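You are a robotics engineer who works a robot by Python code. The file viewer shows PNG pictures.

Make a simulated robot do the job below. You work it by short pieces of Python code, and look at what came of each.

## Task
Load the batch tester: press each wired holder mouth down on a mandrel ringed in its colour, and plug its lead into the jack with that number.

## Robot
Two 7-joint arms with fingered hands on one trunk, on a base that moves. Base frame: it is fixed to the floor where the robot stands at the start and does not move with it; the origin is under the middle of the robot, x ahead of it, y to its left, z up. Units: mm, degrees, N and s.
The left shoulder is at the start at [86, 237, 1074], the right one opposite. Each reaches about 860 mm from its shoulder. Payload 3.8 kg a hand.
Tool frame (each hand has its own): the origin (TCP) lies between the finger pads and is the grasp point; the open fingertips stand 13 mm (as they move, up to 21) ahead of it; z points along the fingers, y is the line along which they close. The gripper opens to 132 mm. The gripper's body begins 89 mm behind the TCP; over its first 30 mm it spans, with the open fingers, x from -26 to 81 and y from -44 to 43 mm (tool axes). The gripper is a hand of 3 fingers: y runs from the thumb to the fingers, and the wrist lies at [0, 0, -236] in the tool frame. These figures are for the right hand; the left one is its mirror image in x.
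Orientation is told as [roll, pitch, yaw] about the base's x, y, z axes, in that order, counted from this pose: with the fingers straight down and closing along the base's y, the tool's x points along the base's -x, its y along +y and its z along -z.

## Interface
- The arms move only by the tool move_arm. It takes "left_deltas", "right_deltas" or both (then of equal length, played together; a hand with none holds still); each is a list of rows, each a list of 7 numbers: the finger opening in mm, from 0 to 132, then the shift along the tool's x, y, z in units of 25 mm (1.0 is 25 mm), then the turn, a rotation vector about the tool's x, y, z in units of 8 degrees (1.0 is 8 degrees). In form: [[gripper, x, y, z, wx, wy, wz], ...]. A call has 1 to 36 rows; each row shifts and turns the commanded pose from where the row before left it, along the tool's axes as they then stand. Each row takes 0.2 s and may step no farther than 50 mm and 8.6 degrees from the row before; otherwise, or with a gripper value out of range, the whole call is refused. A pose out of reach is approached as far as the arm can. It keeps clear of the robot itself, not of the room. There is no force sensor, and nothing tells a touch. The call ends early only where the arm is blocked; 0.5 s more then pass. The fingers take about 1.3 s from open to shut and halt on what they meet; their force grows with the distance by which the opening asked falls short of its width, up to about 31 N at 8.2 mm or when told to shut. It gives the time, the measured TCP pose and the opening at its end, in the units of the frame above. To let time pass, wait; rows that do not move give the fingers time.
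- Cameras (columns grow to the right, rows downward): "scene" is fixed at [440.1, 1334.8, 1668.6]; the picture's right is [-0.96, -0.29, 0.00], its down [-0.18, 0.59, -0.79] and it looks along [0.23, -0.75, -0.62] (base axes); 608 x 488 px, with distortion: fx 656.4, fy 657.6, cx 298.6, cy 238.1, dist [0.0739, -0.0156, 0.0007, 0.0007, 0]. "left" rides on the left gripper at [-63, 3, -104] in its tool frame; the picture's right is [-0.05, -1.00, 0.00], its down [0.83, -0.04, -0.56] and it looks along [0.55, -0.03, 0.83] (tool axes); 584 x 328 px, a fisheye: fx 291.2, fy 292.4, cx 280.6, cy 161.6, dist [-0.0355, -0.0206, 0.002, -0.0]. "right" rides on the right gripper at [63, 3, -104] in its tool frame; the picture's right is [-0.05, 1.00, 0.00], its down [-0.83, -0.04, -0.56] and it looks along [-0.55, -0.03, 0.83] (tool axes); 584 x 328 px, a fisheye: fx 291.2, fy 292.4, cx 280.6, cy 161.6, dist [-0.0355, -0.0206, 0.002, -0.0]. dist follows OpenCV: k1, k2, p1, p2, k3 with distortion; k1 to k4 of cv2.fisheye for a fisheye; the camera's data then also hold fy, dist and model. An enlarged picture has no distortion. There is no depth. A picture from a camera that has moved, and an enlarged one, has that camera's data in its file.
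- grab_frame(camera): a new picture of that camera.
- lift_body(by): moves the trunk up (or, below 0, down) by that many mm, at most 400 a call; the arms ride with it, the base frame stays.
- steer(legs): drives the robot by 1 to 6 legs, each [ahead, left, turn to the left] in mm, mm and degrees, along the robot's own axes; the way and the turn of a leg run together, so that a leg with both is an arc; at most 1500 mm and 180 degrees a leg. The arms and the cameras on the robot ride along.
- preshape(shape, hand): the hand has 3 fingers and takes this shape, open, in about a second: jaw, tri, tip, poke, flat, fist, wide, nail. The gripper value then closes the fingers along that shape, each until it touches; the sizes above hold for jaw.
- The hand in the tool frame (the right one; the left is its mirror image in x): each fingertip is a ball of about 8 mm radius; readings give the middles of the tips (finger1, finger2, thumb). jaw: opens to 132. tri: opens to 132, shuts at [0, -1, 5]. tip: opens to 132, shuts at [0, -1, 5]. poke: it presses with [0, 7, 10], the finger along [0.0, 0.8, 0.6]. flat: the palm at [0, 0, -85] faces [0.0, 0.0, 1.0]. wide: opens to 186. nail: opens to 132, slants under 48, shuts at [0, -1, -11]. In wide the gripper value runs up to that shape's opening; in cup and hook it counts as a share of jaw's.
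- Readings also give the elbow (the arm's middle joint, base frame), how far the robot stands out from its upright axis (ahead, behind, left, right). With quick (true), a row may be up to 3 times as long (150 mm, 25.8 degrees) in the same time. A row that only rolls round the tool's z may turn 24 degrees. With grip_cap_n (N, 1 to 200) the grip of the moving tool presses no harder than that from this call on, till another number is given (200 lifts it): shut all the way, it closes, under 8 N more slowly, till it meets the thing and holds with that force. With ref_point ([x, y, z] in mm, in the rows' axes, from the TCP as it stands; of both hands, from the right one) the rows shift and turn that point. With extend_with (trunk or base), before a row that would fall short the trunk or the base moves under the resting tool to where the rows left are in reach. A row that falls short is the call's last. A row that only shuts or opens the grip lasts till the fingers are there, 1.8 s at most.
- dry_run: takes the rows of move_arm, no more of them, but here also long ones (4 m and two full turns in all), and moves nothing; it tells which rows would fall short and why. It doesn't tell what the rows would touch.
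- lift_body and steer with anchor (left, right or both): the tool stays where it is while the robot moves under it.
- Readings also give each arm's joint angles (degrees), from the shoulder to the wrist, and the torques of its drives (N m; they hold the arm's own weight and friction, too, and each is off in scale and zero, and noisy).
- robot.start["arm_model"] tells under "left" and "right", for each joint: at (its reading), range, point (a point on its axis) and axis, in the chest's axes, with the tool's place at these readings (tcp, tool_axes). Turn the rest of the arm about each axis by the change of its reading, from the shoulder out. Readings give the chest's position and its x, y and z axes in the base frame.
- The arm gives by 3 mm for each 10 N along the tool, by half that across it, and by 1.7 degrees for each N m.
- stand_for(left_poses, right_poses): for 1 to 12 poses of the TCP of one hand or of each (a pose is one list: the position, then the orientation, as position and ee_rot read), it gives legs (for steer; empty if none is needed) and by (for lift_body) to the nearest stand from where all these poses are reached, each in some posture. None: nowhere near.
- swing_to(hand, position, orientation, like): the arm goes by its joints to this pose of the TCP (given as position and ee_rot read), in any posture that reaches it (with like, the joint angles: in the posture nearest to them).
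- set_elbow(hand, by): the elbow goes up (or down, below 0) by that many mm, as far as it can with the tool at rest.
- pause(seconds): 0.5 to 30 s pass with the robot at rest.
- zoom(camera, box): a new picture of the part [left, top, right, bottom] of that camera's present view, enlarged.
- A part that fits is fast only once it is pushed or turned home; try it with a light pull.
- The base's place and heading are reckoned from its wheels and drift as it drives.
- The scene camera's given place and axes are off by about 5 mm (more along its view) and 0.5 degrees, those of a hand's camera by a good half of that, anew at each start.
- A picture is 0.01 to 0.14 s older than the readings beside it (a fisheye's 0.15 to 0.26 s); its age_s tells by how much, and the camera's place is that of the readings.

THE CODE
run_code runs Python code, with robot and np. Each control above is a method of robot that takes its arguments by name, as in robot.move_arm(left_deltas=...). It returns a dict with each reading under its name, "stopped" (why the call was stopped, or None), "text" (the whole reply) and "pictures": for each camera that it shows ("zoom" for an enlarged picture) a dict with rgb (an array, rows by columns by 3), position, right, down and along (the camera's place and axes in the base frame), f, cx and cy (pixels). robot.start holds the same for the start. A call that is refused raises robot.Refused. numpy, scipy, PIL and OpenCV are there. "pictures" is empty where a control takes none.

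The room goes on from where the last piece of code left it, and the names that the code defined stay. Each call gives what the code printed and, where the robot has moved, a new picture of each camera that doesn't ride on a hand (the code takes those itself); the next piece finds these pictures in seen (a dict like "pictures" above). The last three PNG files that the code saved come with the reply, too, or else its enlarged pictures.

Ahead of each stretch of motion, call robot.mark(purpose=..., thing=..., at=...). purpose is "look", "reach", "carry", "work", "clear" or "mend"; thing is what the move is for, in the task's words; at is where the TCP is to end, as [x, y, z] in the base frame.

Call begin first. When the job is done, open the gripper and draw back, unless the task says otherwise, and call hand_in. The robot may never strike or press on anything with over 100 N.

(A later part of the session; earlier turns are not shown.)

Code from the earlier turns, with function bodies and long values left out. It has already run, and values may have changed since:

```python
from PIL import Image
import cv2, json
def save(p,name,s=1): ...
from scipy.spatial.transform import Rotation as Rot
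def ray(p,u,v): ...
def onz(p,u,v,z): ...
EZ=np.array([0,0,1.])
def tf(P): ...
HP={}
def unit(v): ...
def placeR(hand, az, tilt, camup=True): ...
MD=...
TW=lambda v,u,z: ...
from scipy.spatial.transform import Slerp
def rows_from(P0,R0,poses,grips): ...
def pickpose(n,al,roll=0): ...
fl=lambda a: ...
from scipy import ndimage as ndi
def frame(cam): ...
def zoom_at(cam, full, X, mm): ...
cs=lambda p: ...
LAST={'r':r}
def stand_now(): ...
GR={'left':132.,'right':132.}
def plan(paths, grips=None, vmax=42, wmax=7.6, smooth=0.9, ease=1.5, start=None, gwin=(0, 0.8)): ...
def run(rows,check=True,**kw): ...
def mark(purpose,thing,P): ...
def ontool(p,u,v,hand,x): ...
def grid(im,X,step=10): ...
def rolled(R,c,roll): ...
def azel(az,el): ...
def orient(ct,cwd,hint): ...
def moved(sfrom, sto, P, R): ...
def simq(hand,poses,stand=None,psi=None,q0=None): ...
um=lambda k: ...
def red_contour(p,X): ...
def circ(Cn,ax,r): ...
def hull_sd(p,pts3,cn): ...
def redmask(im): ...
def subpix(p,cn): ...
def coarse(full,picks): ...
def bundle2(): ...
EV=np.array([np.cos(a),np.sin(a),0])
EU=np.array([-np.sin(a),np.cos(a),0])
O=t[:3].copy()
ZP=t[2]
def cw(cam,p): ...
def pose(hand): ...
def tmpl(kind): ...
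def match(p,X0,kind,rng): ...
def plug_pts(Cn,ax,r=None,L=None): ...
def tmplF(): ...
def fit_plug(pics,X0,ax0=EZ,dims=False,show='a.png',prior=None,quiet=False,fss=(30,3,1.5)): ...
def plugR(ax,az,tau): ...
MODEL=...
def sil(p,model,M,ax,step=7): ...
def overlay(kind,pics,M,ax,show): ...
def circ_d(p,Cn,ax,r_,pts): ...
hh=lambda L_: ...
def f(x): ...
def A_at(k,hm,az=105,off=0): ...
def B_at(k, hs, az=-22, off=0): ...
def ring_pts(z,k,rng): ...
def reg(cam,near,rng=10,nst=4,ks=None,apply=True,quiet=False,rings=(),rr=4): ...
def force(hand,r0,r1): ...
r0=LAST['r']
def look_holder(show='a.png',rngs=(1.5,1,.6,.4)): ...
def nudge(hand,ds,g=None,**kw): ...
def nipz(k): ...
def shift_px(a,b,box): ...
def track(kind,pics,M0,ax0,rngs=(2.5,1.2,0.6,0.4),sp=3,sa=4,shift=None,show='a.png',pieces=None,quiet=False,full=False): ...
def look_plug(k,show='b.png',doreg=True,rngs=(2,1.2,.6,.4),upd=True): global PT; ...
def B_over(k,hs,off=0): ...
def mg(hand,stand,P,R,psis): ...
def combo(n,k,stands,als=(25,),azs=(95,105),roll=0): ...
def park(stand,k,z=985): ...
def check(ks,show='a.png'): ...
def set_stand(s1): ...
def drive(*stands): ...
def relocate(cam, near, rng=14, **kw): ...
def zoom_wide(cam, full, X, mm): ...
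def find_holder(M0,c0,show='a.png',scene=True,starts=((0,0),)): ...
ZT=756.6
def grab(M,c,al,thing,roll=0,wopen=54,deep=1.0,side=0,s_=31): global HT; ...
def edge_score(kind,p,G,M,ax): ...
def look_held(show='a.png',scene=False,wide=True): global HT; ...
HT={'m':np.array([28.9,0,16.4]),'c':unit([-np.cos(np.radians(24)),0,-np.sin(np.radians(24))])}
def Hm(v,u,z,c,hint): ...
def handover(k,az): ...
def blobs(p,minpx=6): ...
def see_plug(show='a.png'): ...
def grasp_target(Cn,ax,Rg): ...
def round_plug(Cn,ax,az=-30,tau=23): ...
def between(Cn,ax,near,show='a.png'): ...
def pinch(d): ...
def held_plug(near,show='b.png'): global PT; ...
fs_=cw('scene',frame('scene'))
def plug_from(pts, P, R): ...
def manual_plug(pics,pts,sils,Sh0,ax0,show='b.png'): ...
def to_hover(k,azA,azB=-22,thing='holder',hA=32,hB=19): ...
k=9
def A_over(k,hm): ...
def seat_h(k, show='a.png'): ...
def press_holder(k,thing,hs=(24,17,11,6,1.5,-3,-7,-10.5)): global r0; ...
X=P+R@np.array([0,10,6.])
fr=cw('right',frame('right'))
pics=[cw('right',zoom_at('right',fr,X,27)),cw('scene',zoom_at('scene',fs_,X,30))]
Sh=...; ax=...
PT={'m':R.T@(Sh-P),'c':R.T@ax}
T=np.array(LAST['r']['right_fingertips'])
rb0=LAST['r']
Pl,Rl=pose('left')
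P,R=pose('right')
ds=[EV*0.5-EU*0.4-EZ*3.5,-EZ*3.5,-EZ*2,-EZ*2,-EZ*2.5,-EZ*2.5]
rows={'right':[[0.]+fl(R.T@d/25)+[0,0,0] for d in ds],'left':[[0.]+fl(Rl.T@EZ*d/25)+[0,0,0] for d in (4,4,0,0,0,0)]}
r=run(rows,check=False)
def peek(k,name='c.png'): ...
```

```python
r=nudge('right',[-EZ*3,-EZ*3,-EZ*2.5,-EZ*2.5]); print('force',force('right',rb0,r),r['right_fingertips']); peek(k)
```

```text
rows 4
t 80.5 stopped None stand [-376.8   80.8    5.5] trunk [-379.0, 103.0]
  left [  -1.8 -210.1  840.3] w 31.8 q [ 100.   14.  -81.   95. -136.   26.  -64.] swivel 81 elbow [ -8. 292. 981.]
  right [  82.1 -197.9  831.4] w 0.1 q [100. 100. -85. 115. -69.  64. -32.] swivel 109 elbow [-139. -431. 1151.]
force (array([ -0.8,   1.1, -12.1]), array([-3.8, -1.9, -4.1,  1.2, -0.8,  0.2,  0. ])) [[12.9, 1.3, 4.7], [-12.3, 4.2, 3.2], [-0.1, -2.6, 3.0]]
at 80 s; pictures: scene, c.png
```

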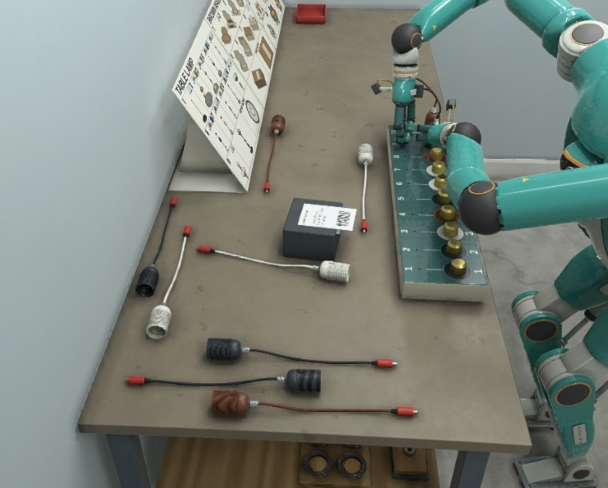

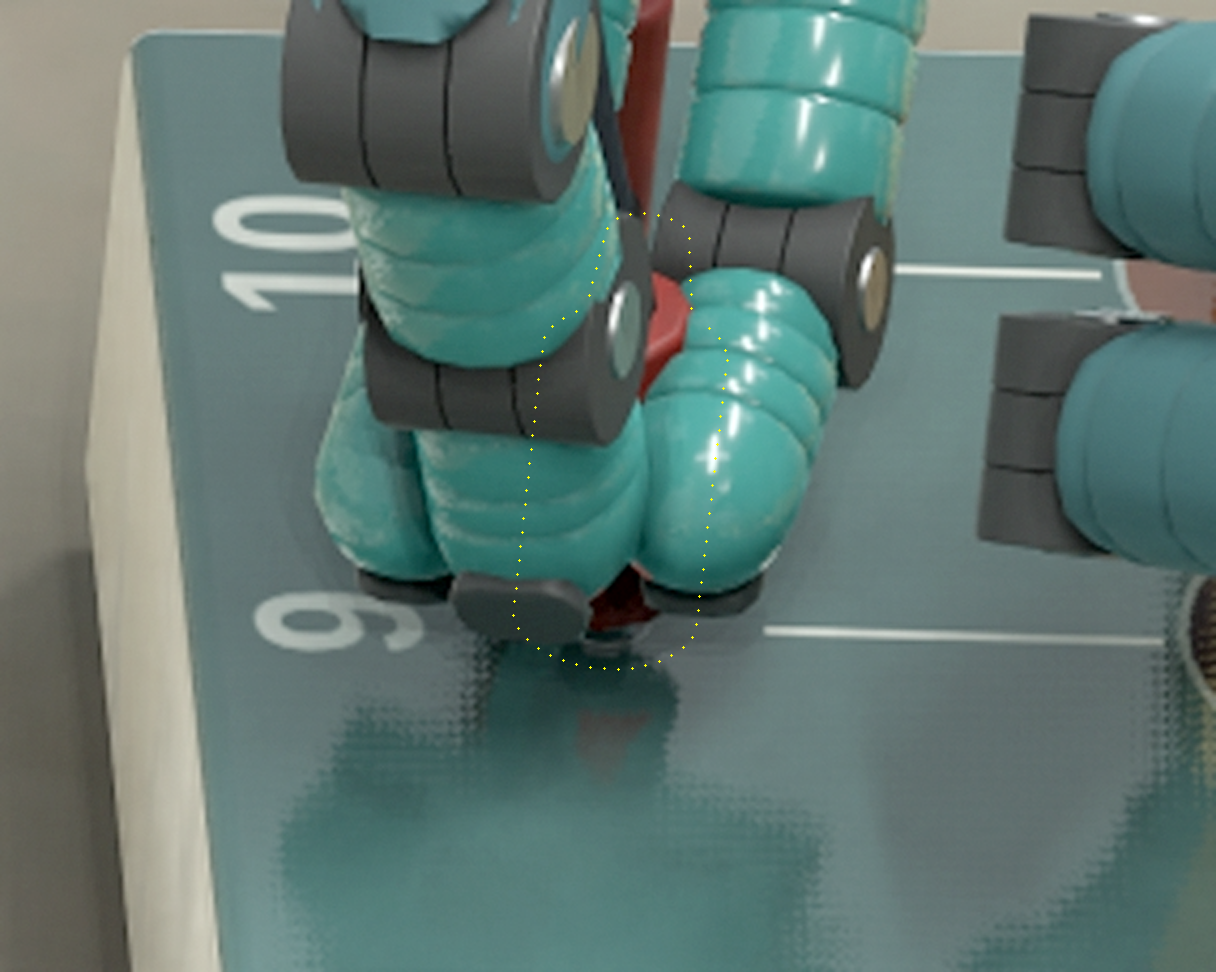

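```python
reg('right',um(9),rng=4); P,R=pose('right'); fr=cw('right',frame('right')); zr=cw('right',zoom_at('right',fr,TW(74,um(k),ZP+25),27))
overlay('plug',[zr],TW(74,um(k),ZP+3.5),EZ,'b.png'); Image.open('b.png').resize((1168,1168),Image.LANCZOS).save('b.png')
```

```text
right marks F10 J7 J6 N6 J5 N5 F5 rings [] shift(v,u,z) [1.3 1.3 1.2] total rot [-0.21, -0.05, 0.25] rms 0.08
at 80 s; pictures: b.png
```

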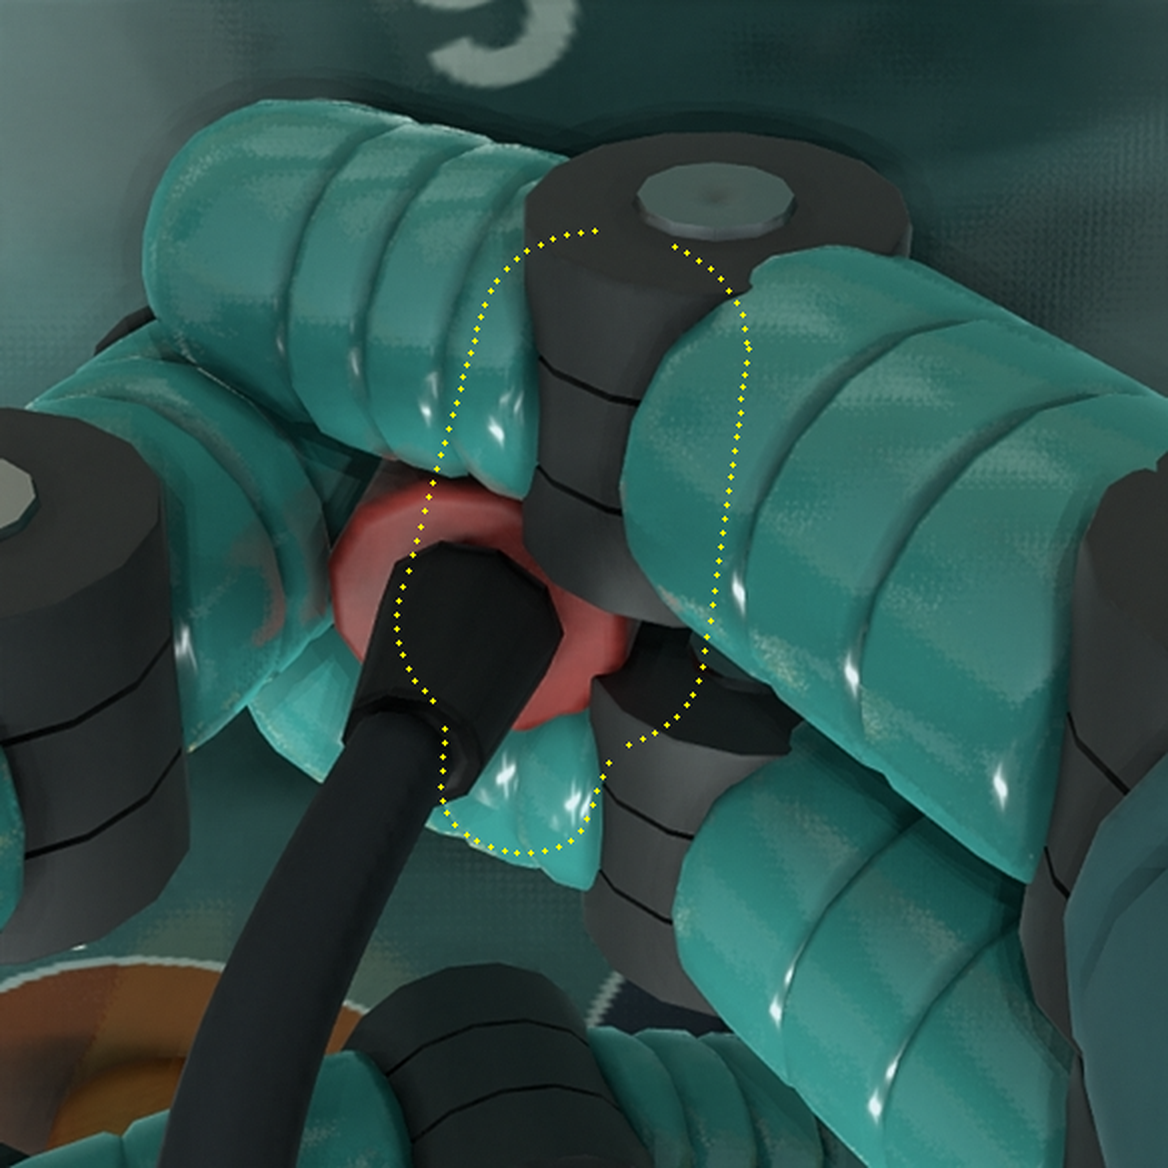

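```python
r=nudge('right',[-EV*1.6-EU*1.4+EZ*1.5,-EV*1.2-EU*1.0,-EZ*2,-EZ*2]); print('force',force('right',rb0,r),r['right_fingertips']); peek(k)
reg('right',um(9),rng=4); fr=cw('right',frame('right')); zr=cw('right',zoom_at('right',fr,TW(74,um(k),ZP+25),27)); overlay('plug',[zr],TW(74,um(k),ZP-0.4),EZ,'b.png')
```

```text
rows 4
t 81.5 stopped None stand [-376.8   80.8    5.5] trunk [-379.0, 103.0]
  left [  -1.8 -210.1  840.4] w 31.8 q [ 100.   14.  -81.   95. -136.   26.  -64.] swivel 81 elbow [ -8. 292. 981.]
  right [  82.2 -199.   828.4] w 0.1 q [100. 101. -85. 115. -70.  63. -33.] swivel 109 elbow [-140. -432. 1148.]
force (array([-2.8, -0.6, -8.7]), array([-3.5, -0.8, -3.7,  1.4, -0.7,  0.6,  0.1])) [[12.9, 1.3, 4.7], [-12.3, 4.2, 3.2], [-0.1, -2.6, 3.0]]
right marks F10 J7 J6 N6 J5 N5 F5 rings [] shift(v,u,z) [-0.7  1.   0.1] total rot [-0.27, 0.06, 0.28] rms 0.09
at 81 s; pictures: scene, c.png, b.png
```

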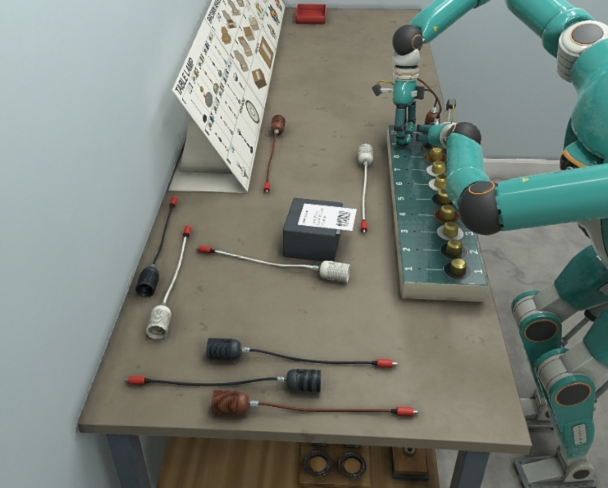

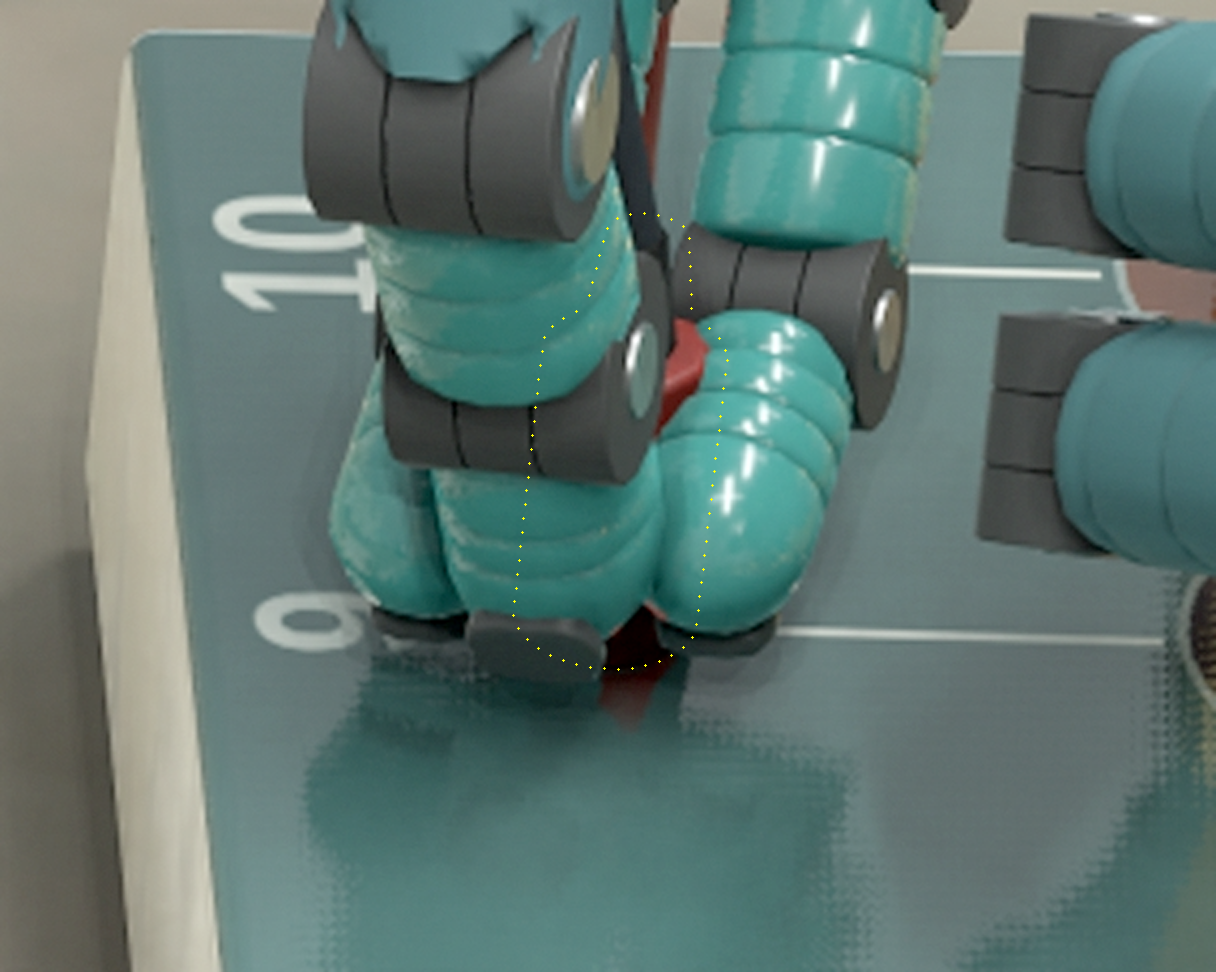

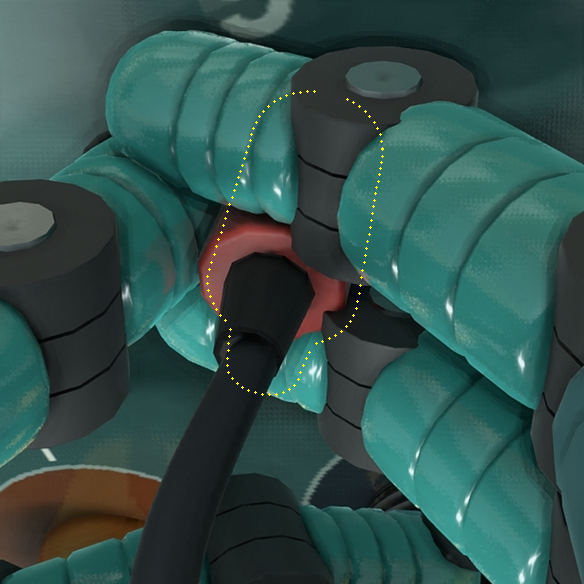

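```python
P,R=pose('right'); ws=[8,16,24,33,44,44]; ups=[2.5,1.0,1.0,1.1,1.4,0.5]
mark('clear','plug',P+EZ*8)
r=run({'right':[[float(w)]+fl(R.T@EZ*d/25)+[0,0,0] for w,d in zip(ws,ups)]},check=False,grip_cap_n=20); print('force',force('right',rb0,r),r['right_fingertips']); peek(k)
save(frame('right'),'b.png',2)
```

```text
rows 6
t 83.1 stopped None stand [-376.9   80.7    5.5] trunk [-379.0, 103.0]
  left [  -1.7 -210.1  840.3] w 31.9 q [ 100.   14.  -81.   95. -136.   26.  -64.] swivel 81 elbow [ -8. 292. 981.]
  right [  79.4 -195.9  832.4] w 53.7 q [100. 101. -85. 115. -70.  64. -32.] swivel 109 elbow [-143. -432. 1150.]
force (array([ 0.1, -4.2, -4.5]), array([-1.6,  1. , -2.6, -0.8, -1.2,  0.8,  0.1])) [[12.3, 40.4, 2.8], [-11.8, 39.7, 4.3], [-0.1, -30.7, 3.8]]
at 83 s; pictures: scene, c.png, b.png
```

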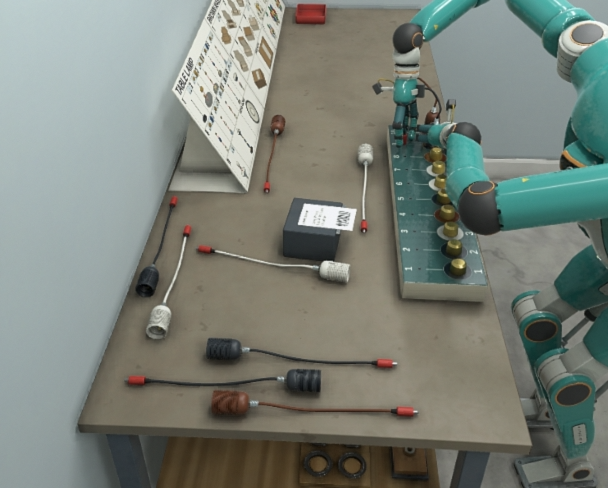

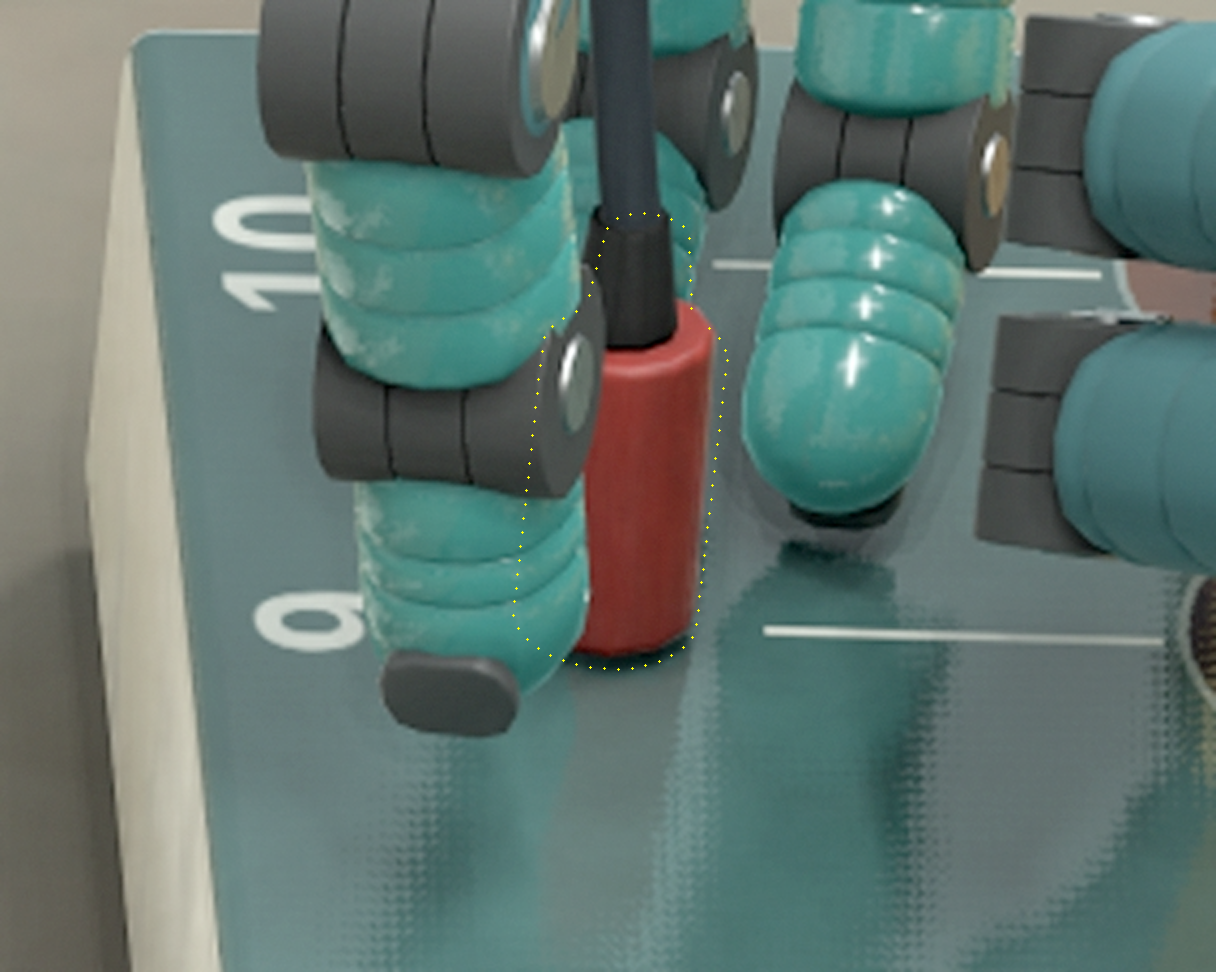

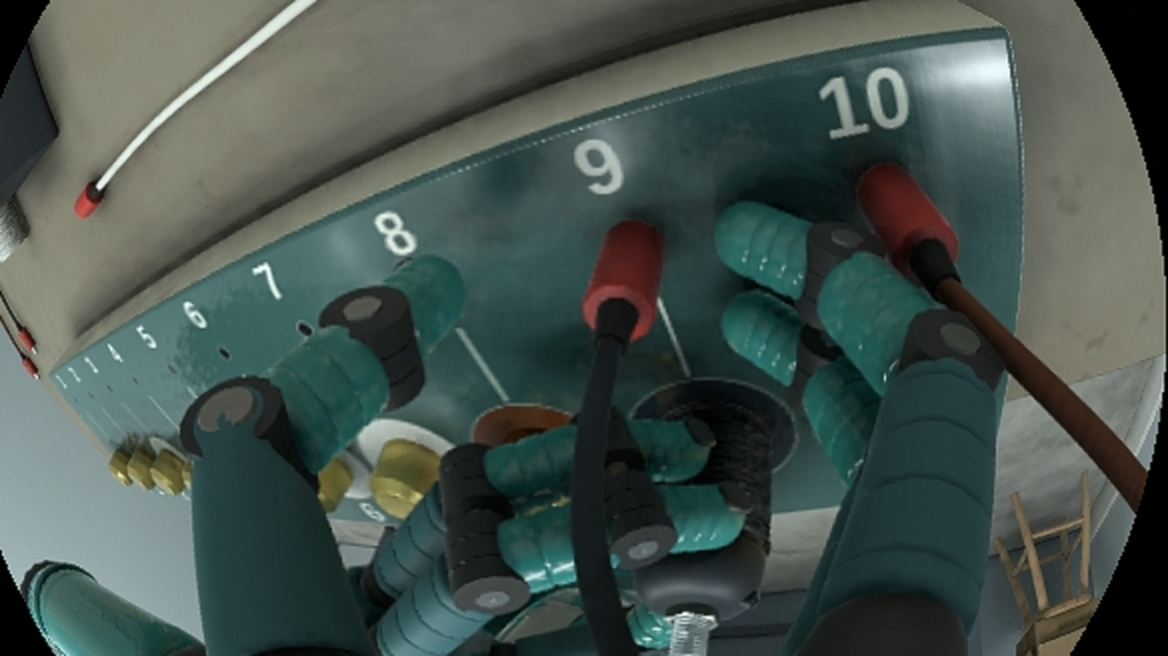

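```python
reg('right',um(9),rng=4); Rg=plugR(EZ,-20,24); Gp=TW(74,um(k),ZP+1+19)-Rg@np.array([0,3.0,3.5])
P,R=pose('right'); rows,poses=plan({'right':[(P*0.5+Gp*0.5+EZ*4,Slerp([0,1],Rot.from_matrix([R,Rg]))(0.5).as_matrix()),(Gp,Rg)]},{'right':32},vmax=12)
mark('mend','plug',Gp); r=run(rows); reg('right',um(9),rng=4); P,R=pose('right'); d=R.T@(Gp-P); print(d)
```

```text
right marks F9 N8 F8 J7 J6 rings [] shift(v,u,z) [-1.1  0.1 -0.6] total rot [-0.07, 0.08, 0.29] rms 0.04
rows 5
t 85.3 stopped None stand [-376.8   80.8    5.5] trunk [-379.0, 103.0]
  left [  -1.7 -210.1  840.3] w 31.9 q [ 100.   14.  -81.   95. -136.   26.  -64.] swivel 81 elbow [-12. 292. 978.]
  right [  76.  -211.4  829.4] w 32.0 q [106.  88. -91.  97. -61.  86. -37.] swivel 109 elbow [ -76. -398. 1130.]
right marks F9 J7 N7 J6 N6 rings [] shift(v,u,z) [ 0.1  0.3 -0.1] total rot [-0.31, -0.07, 0.32] rms 0.03
[-2.7 -3.6 -3.3]
at 85 s; pictures: scene, 596_zoom.png, 597_zoom.png, 598_zoom.png
```

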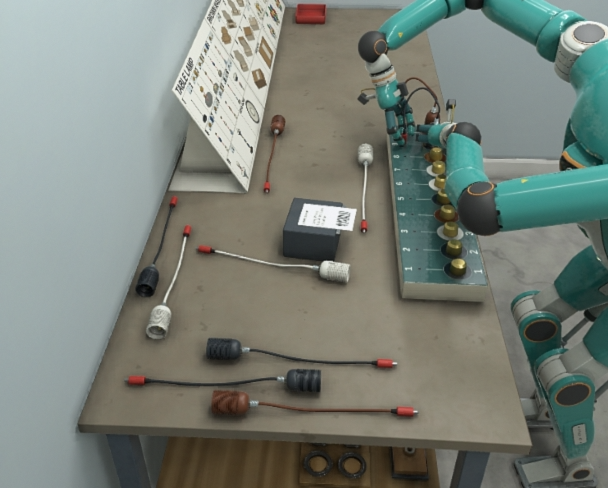

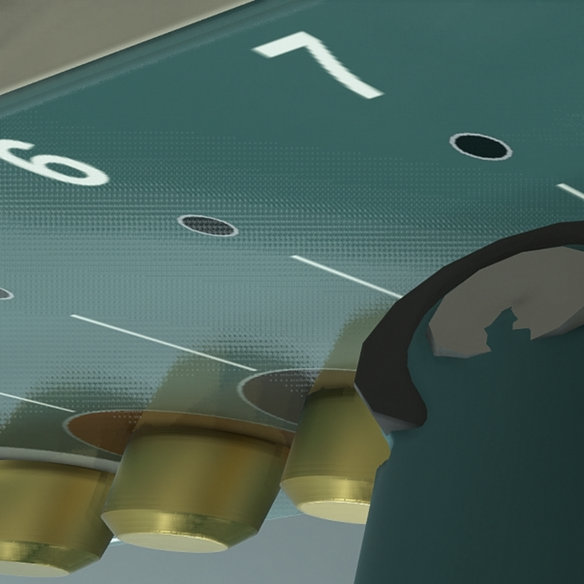

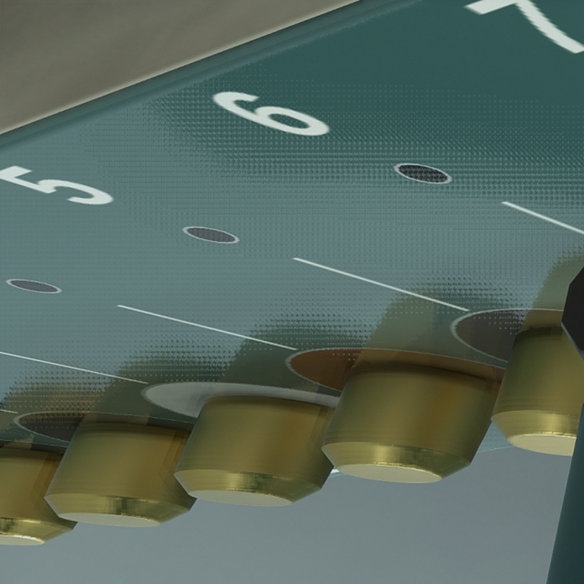

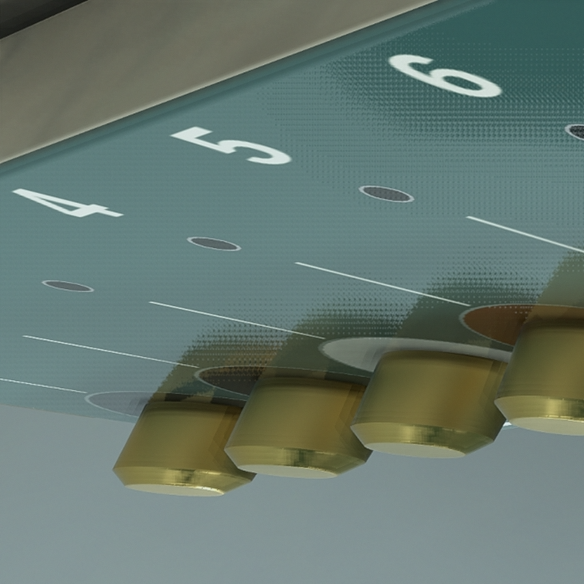

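```python
r=run({'right':[[28.]+fl(d/25)+[0,0,0],[19.,0,0,0,0,0,0],[13.,0,0,0,0,0,0],[8.5,0,0,0,0,0,0]]},check=False); print(r['right_fingertips']); rb0=r
r=nudge('right',[-EZ*3,-EZ*3,-EZ*1.5]); print('force',force('right',rb0,r),r['right_fingertips']); peek(k)
reg('right',um(9),rng=4); fr=cw('right',frame('right')); zr=cw('right',zoom_at('right',fr,TW(74,um(k),ZP+18),27)); overlay('plug',[zr],TW(74,um(k),ZP-0.4),EZ,'b.png')
```

```text
rows 4
t 87.1 stopped None stand [-376.8   80.8    5.5] trunk [-379.0, 103.0]
  left [  -1.7 -210.1  840.3] w 31.9 q [ 100.   14.  -81.   95. -136.   26.  -64.] swivel 81 elbow [-12. 292. 978.]
  right [  75.6 -207.5  833.6] w 14.0 q [106.  88. -90.  97. -61.  86. -37.] swivel 109 elbow [ -77. -395. 1132.]
[[11.9, 11.9, 3.1], [-12.3, 9.7, 3.6], [0.1, -10.8, 1.4]]
rows 3
t 88.1 stopped None stand [-376.8   80.8    5.5] trunk [-379.0, 103.0]
  left [  -1.7 -210.1  840.3] w 31.9 q [ 100.   14.  -81.   95. -136.   26.  -64.] swivel 81 elbow [-12. 292. 978.]
  right [  76.6 -206.9  830. ] w 12.2 q [106.  88. -90.  97. -61.  86. -37.] swivel 109 elbow [ -78. -397. 1132.]
force (array([ -0.9,   0.2, -10.2]), array([-3.5, -1.2, -2.7,  1. , -1.2, -0.6,  0.1])) [[11.9, 11.6, 4.0], [-13.1, 9.9, 3.0], [-0.1, -9.2, 1.1]]
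right marks J8 F10 J7 N7 J6 N6 rings [] shift(v,u,z) [-0.1 -0.9  0.2] total rot [-0.3, 0.05, 0.33] rms 0.03
at 88 s; pictures: scene, c.png, b.png
```

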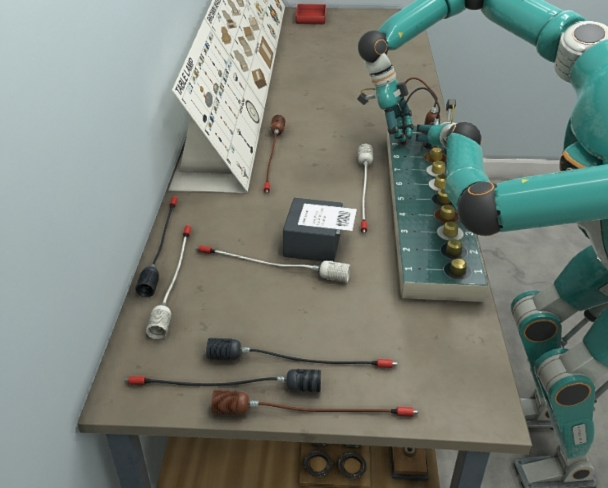

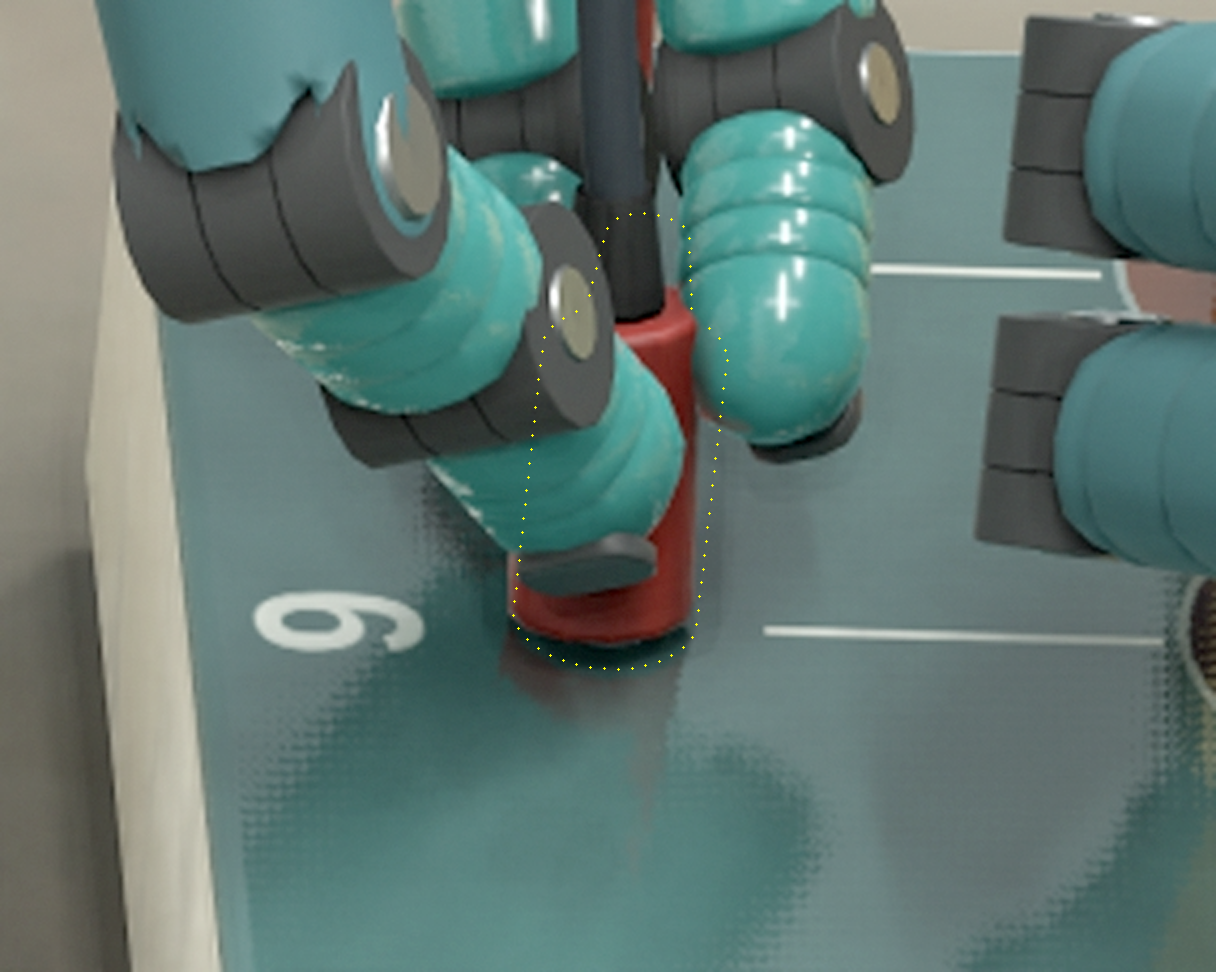

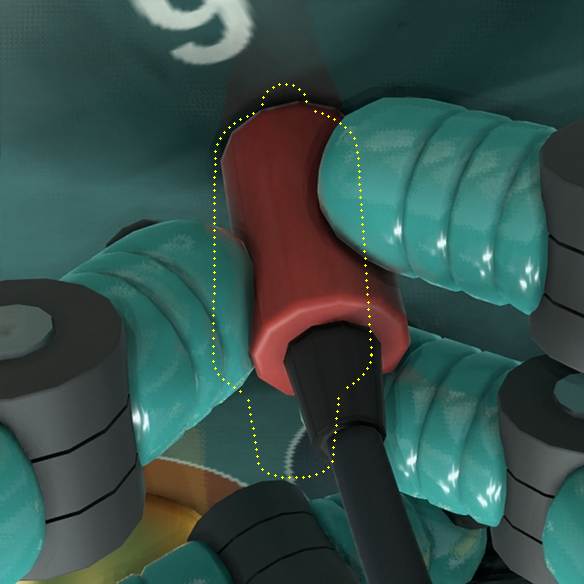

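```python
P,R=pose('right'); ax=unit(EZ-0.14*EU+0.08*EV); Sh=TW(74.3,um(k)-0.6,ZP+2); PT={'m':R.T@(Sh-P),'c':R.T@ax}
Sh,ax=look_plug(k,doreg=False,rngs=(1.5,1,.6,.4))
```

```text
plug base [  74.5 -210.7  810.4] tilt v,u deg [ 3.2 -8.1] n [70, 47] good 94 view shifts [ 0.  0. -0.  0.]
  in tool [ 7.4  3.5 18.6] [-0.307, 0.11, -0.945] TIP off v,u,h [-0.02, 0.49, -8.1]
at 88 s; pictures: b.png
```

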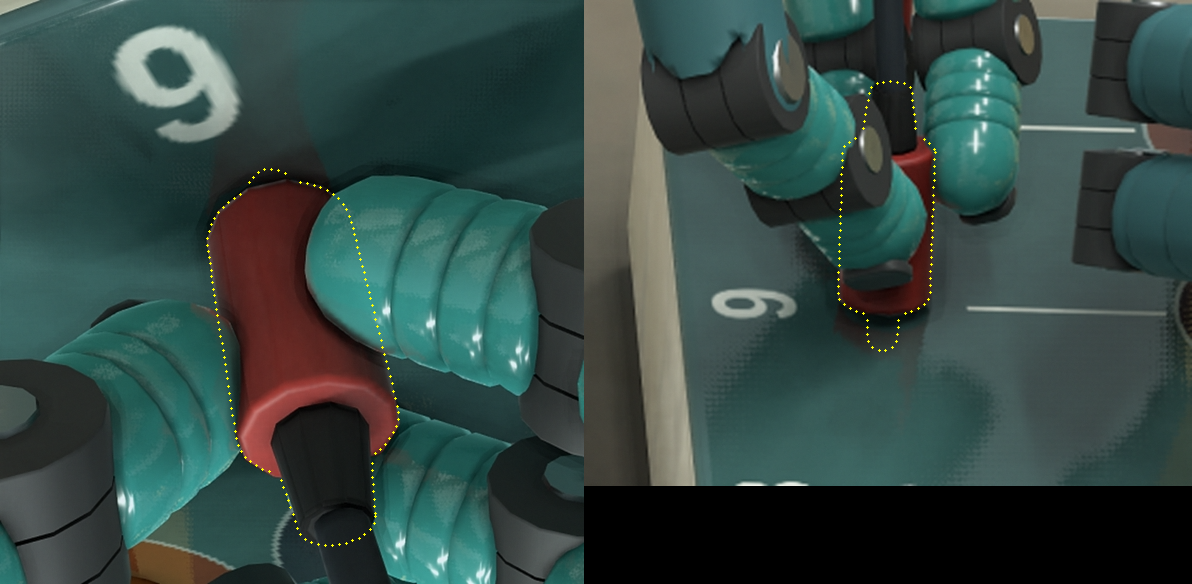

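```python
P,R=pose('right'); piv=Sh-ax*3; rv=np.cross(ax,EZ); tg=[]
for f_,dz in ((.35,0),(.7,0),(1,0.5),(1,2)):
    Rr=Rot.from_rotvec(rv*f_).as_matrix(); tg.append((piv+Rr@(P-piv)-EZ*dz,Rr@R))
r=run({'right':rows_from(P,R,tg,[8.5]*4)},check=False); print('force',force('right',rb0,r)[0],r['right_fingertips'])
Sh,ax=look_plug(k,rngs=(2,1.2,.6,.4)); peek(k)
```

```text
rows 4
t 89.2 stopped None stand [-376.8   80.8    5.5] trunk [-379.0, 103.0]
  left [  -1.8 -210.1  840.3] w 31.9 q [ 100.   14.  -81.   95. -136.   26.  -64.] swivel 81 elbow [-12. 292. 978.]
  right [  76.7 -204.4  829.7] w 12.2 q [108.  86. -91. 102. -68.  87. -27.] swivel 108 elbow [ -70. -388. 1134.]
force [ -0.3   2.3 -12.3] [[12.5, 13.2, 3.8], [-13.1, 9.9, 3.0], [-0.1, -9.2, 1.1]]
right marks J8 F10 J7 J6 N6 F6 rings [] shift(v,u,z) [ 0.6 -2.3  0.1] total rot [-0.05, 0.21, 0.29] rms 0.05
plug base [  74.3 -210.2  809.6] tilt v,u deg [ 1.4 -2.4] n [78, 46] good 100 view shifts [ 0.  0. -0.  0.]
  in tool [ 5.4  2.5 20.3] [-0.278, 0.137, -0.951] TIP off v,u,h [0.06, 0.12, -9.02]
at 89 s; pictures: scene, b.png, c.png
```

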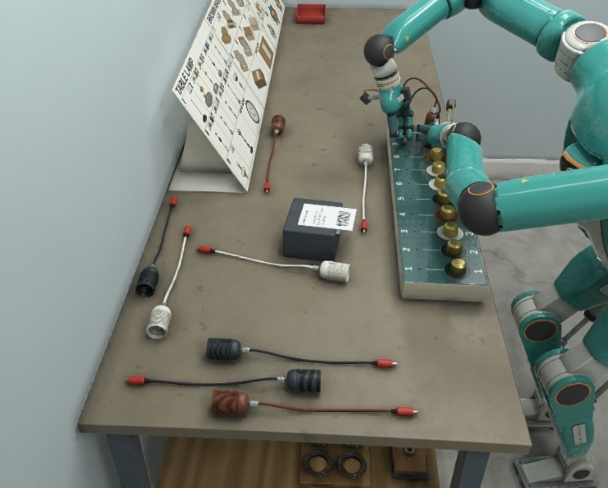

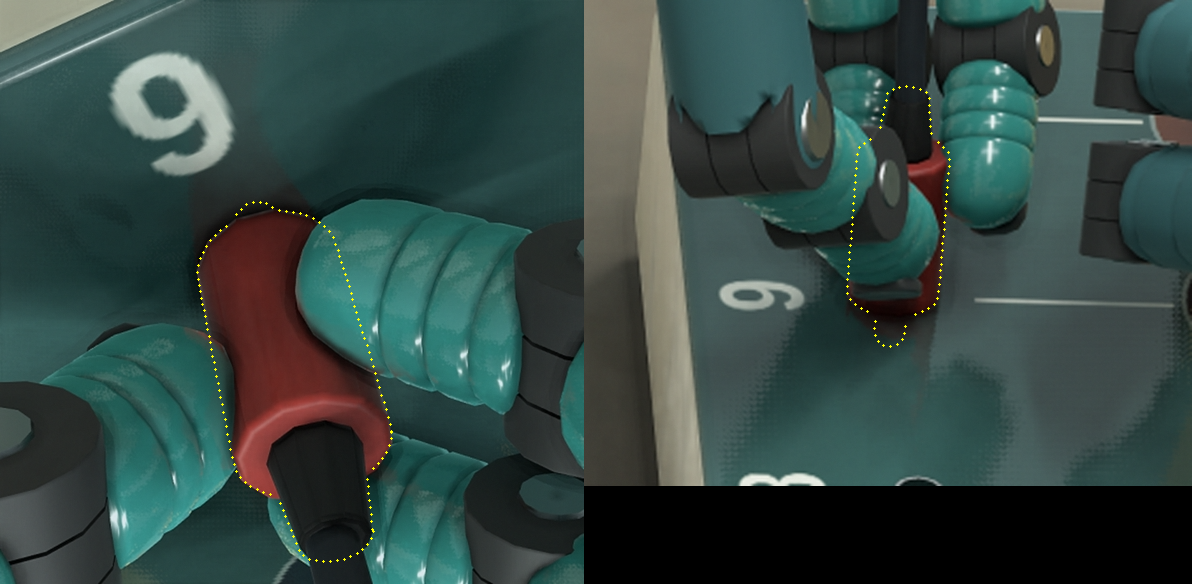

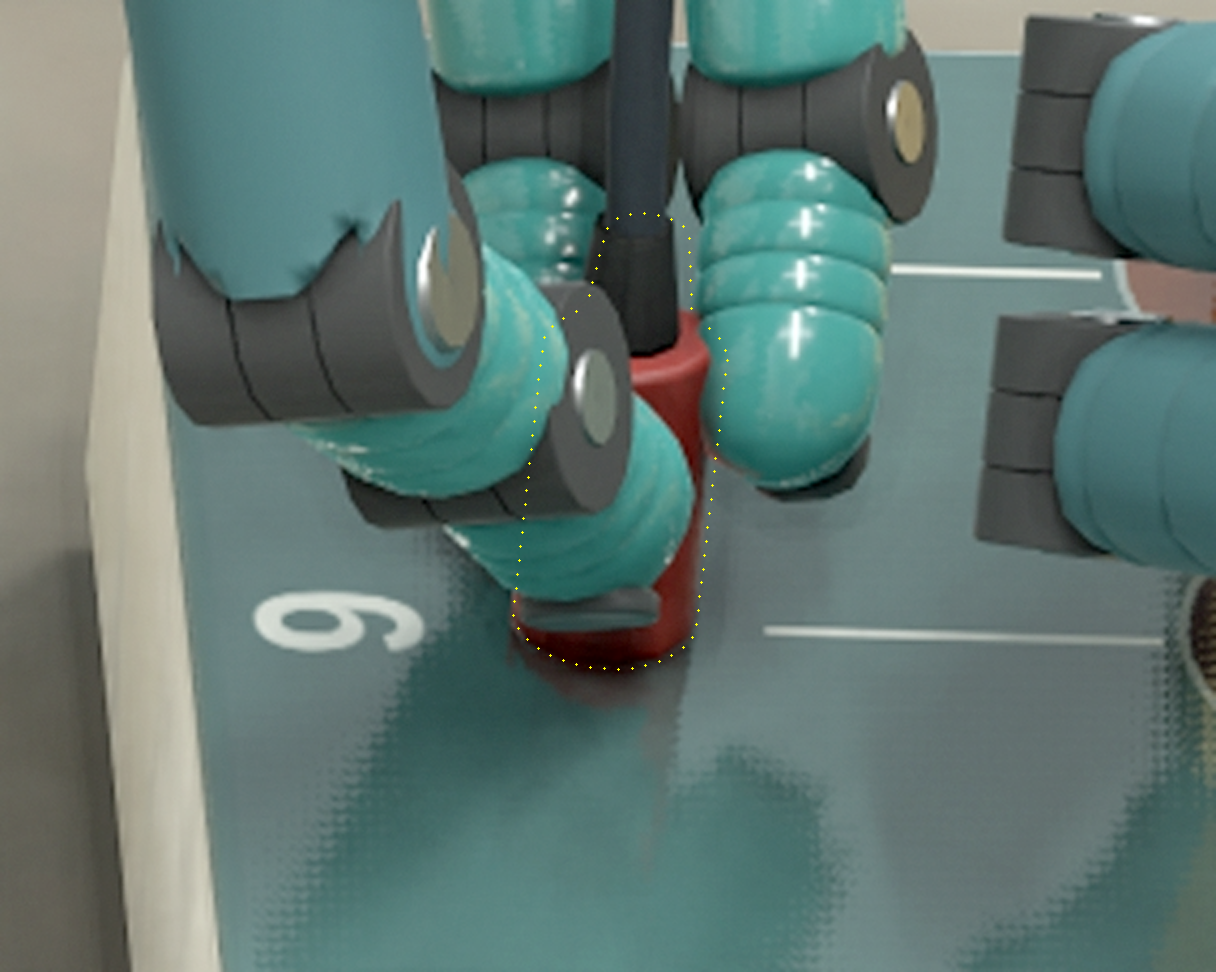

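```python
fs_=cw('scene',frame('scene'))
o,d=ray(fs_,172,91); s_=(-44-(o-O)@EU)/(d@EU); print('sign top',tf(o+d*s_),'foot',tf(onz(fs_,247,192,ZT)))
z=cw('scene',zoom_at('scene',fs_,TW(410,-330,ZT+19),60)); best=None
for dv in (4,8,12,16):
    M,c,g=track('holder',[z],TW(403+dv,-376,ZT+19.2),EU,rngs=(3,1.5,.8,.4),sp=2,sa=3,show=None,quiet=True,full=True)
    if best is None or g>best[2]: best=(M,c,g)
M,c=track('holder',[z],best[0],best[1],rngs=(.8,.4),show='a.png')
HP['r2']=(M+c*30,M+c*74,HP['r2'][2]); print(tf(M+c*30))
```

```text
sign top [ 606.2  -44.  1021.5] foot [457.2 -52.  756.6]
holder base [ 406.6 -376.5  776.3] tilt v,u deg [ 0.6 57.3] n [74] good 64 view shifts [-0.  0.]
[ 406.9 -346.5  776.8]
at 89 s; pictures: a.png
```

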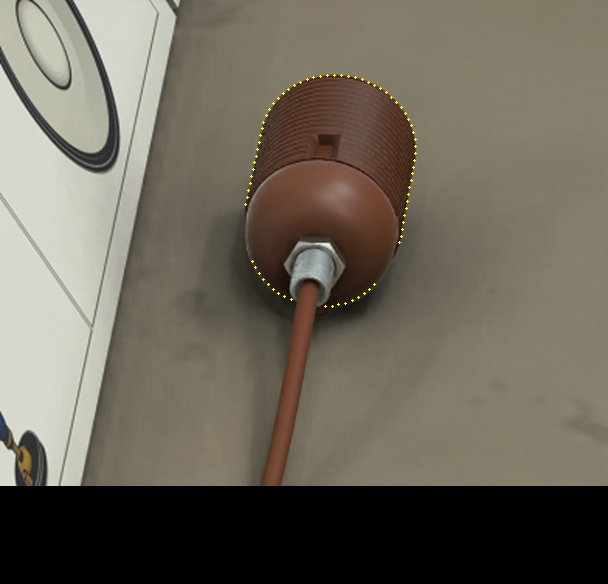

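```python
def leave(k,ns,n,al,roll=0,up=130,relaxB=4.5,relaxA=0,first=None,parkpose=None,wA=60,thing='',viaA=None,go=True,swingA=0.2):
    sn=stand_now(); P,R=pose('right'); Pl,Rl=pose('left'); gB=GR['right']; first=np.zeros(3) if first is None else first
    rows={'right':[[gB]+fl(R.T@first/25)+[0,0,0],[gB]+fl(R.T@EZ*relaxB/25)+[0,0,0],[22.,0,0,0,0,0,0],[36.,0,0,0,0,0,0]],
          'left':[[0.]+fl(Rl.T@EZ*relaxA/25)+[0,0,0],[0.,0,0,0,0,0,0],[44.,0,0,0,0,0,0],[52.,0,0,0,0,0,0]]}
    if not first.any() and not relaxA: rows={h_:v[1:] for h_,v in rows.items()}
    g0=dict(GR); GR.update(left=52.,right=36.)
    if n: Pk,Rk=pickpose(n,al,roll); pre=moved(ns,sn,Pk+EZ*up,Rk)
    else: pre=viaA
    Bp=parkpose or (TW(150,um(k)+10,1000),placeR('right',-32,18,False))
    Wl=[(Pl-Rl[:,2]*55,Rl),(Pl-Rl[:,2]*110+EU*50+EZ*35,Slerp([0,1],Rot.from_matrix([Rl,pre[1]]))(swingA).as_matrix()),pre]
    Wr=[(P+azel(-15,0)*28+EZ*25,R),(P+azel(-15,0)*60+EZ*80,R),Bp]
    rows2,poses=plan({'left':Wl,'right':Wr},{'left':wA,'right':42}); GR.update(g0)
    print('pre',tf(pre[0]),len(rows2['left'])); print(simq('left',poses['left'],psi=90)[::4])
    rows={h_:rows[h_]+rows2[h_] for h_ in rows}
    if not go: return rows,poses
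    mark('clear',thing,pre[0]); return run(rows)
ns=(-325,-240,-25)
r=leave(9,ns,'r2',28,6,first=-EV*0.5+EU*0.9,thing='black holder and its plug')
if r: check([9]); save(frame('right'),'b.png',2)
```

```text
pre [306.2 362.6 911.2] 25
[[ 106.   18.  -87.  101. -147.   24.  -47.    1.    4.  303. 1011.]
 [ 107.   37.  -78.  117. -112.   29.  -95.    1.    1.  402. 1051.]
 [ 108.   49.  -72.  113.  -75.   43. -157.    1.  -20.  465. 1079.]
 [ 108.   56.  -70.  101.  -65.   60. -202.    1.  -36.  494. 1093.]
 [ 109.   59.  -69.   89.  -67.   71. -240.    1.  -47.  509. 1103.]
 [ 108.   62.  -69.   77.  -73.   73. -279.    1.  -55.  520. 1105.]
 [ 107.   62.  -70.   63.  -74.   68. -314.    1.  -57.  523. 1100.]]
DRY {'left hand would fall short': 'row 19, 20, 21, 22, 23, 24, 25, 26, 27, 28, 29 (row 19: joint 3, 5 at its end (1 is at the shoulder); short by 11.0 mm and 3.0 degrees; another posture of the arm reaches the last pose; with extend_with the robot looks for a place from which the rows are in reach)'}
not run
at 89 s; pictures: scene
```

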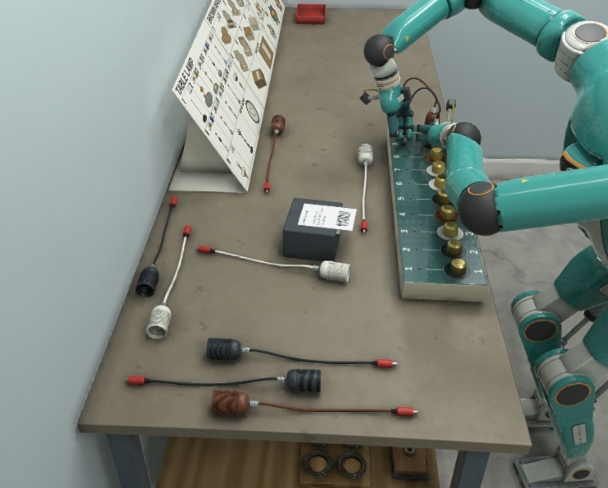

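```python
import inspect
print(MODEL)
for h_ in('left','right'): print(h_, MD[h_]['rg'].tolist(), LAST['r'][h_+'_joint angles'])
fs_=cw('scene',frame('scene')); save(fs_,'a.png',2)
```

```text
{'holder': [[(0, 18.6), (1.0, 19.15), (42.3, 19.15)], [(43, 18.4), (46.3, 18.3), (51.7, 17.0), (55, 15.2), (57.1, 12.8), (58.6, 9.0)], [(62, 4.8), (74.0, 4.8)]], 'plug': [[(0, 6.7), (0.7, 7.38), (25.5, 7.38), (26.2, 6.7)], [(26.3, 4.6), (36.2, 3.3)], [(-8.7, 0.6), (-8.1, 1.65), (-7.2, 2.3), (-6.2, 2.45), (0, 2.45)]]}
left [[-66.0, 170.0], [-23.0, 147.0], [-147.0, 147.0], [2.0, 144.0], [-164.0, 164.0], [-115.0, 115.0], [-172.0, 172.0]] [100.1, 14.3, -80.8, 95.2, -136.3, 26.1, -64.1]
right [[-66.0, 170.0], [-23.0, 147.0], [-147.0, 147.0], [2.0, 144.0], [-164.0, 164.0], [-115.0, 115.0], [-172.0, 172.0]] [108.3, 86.4, -91.0, 102.3, -68.2, 86.7, -27.3]
at 89 s; pictures: a.png
```

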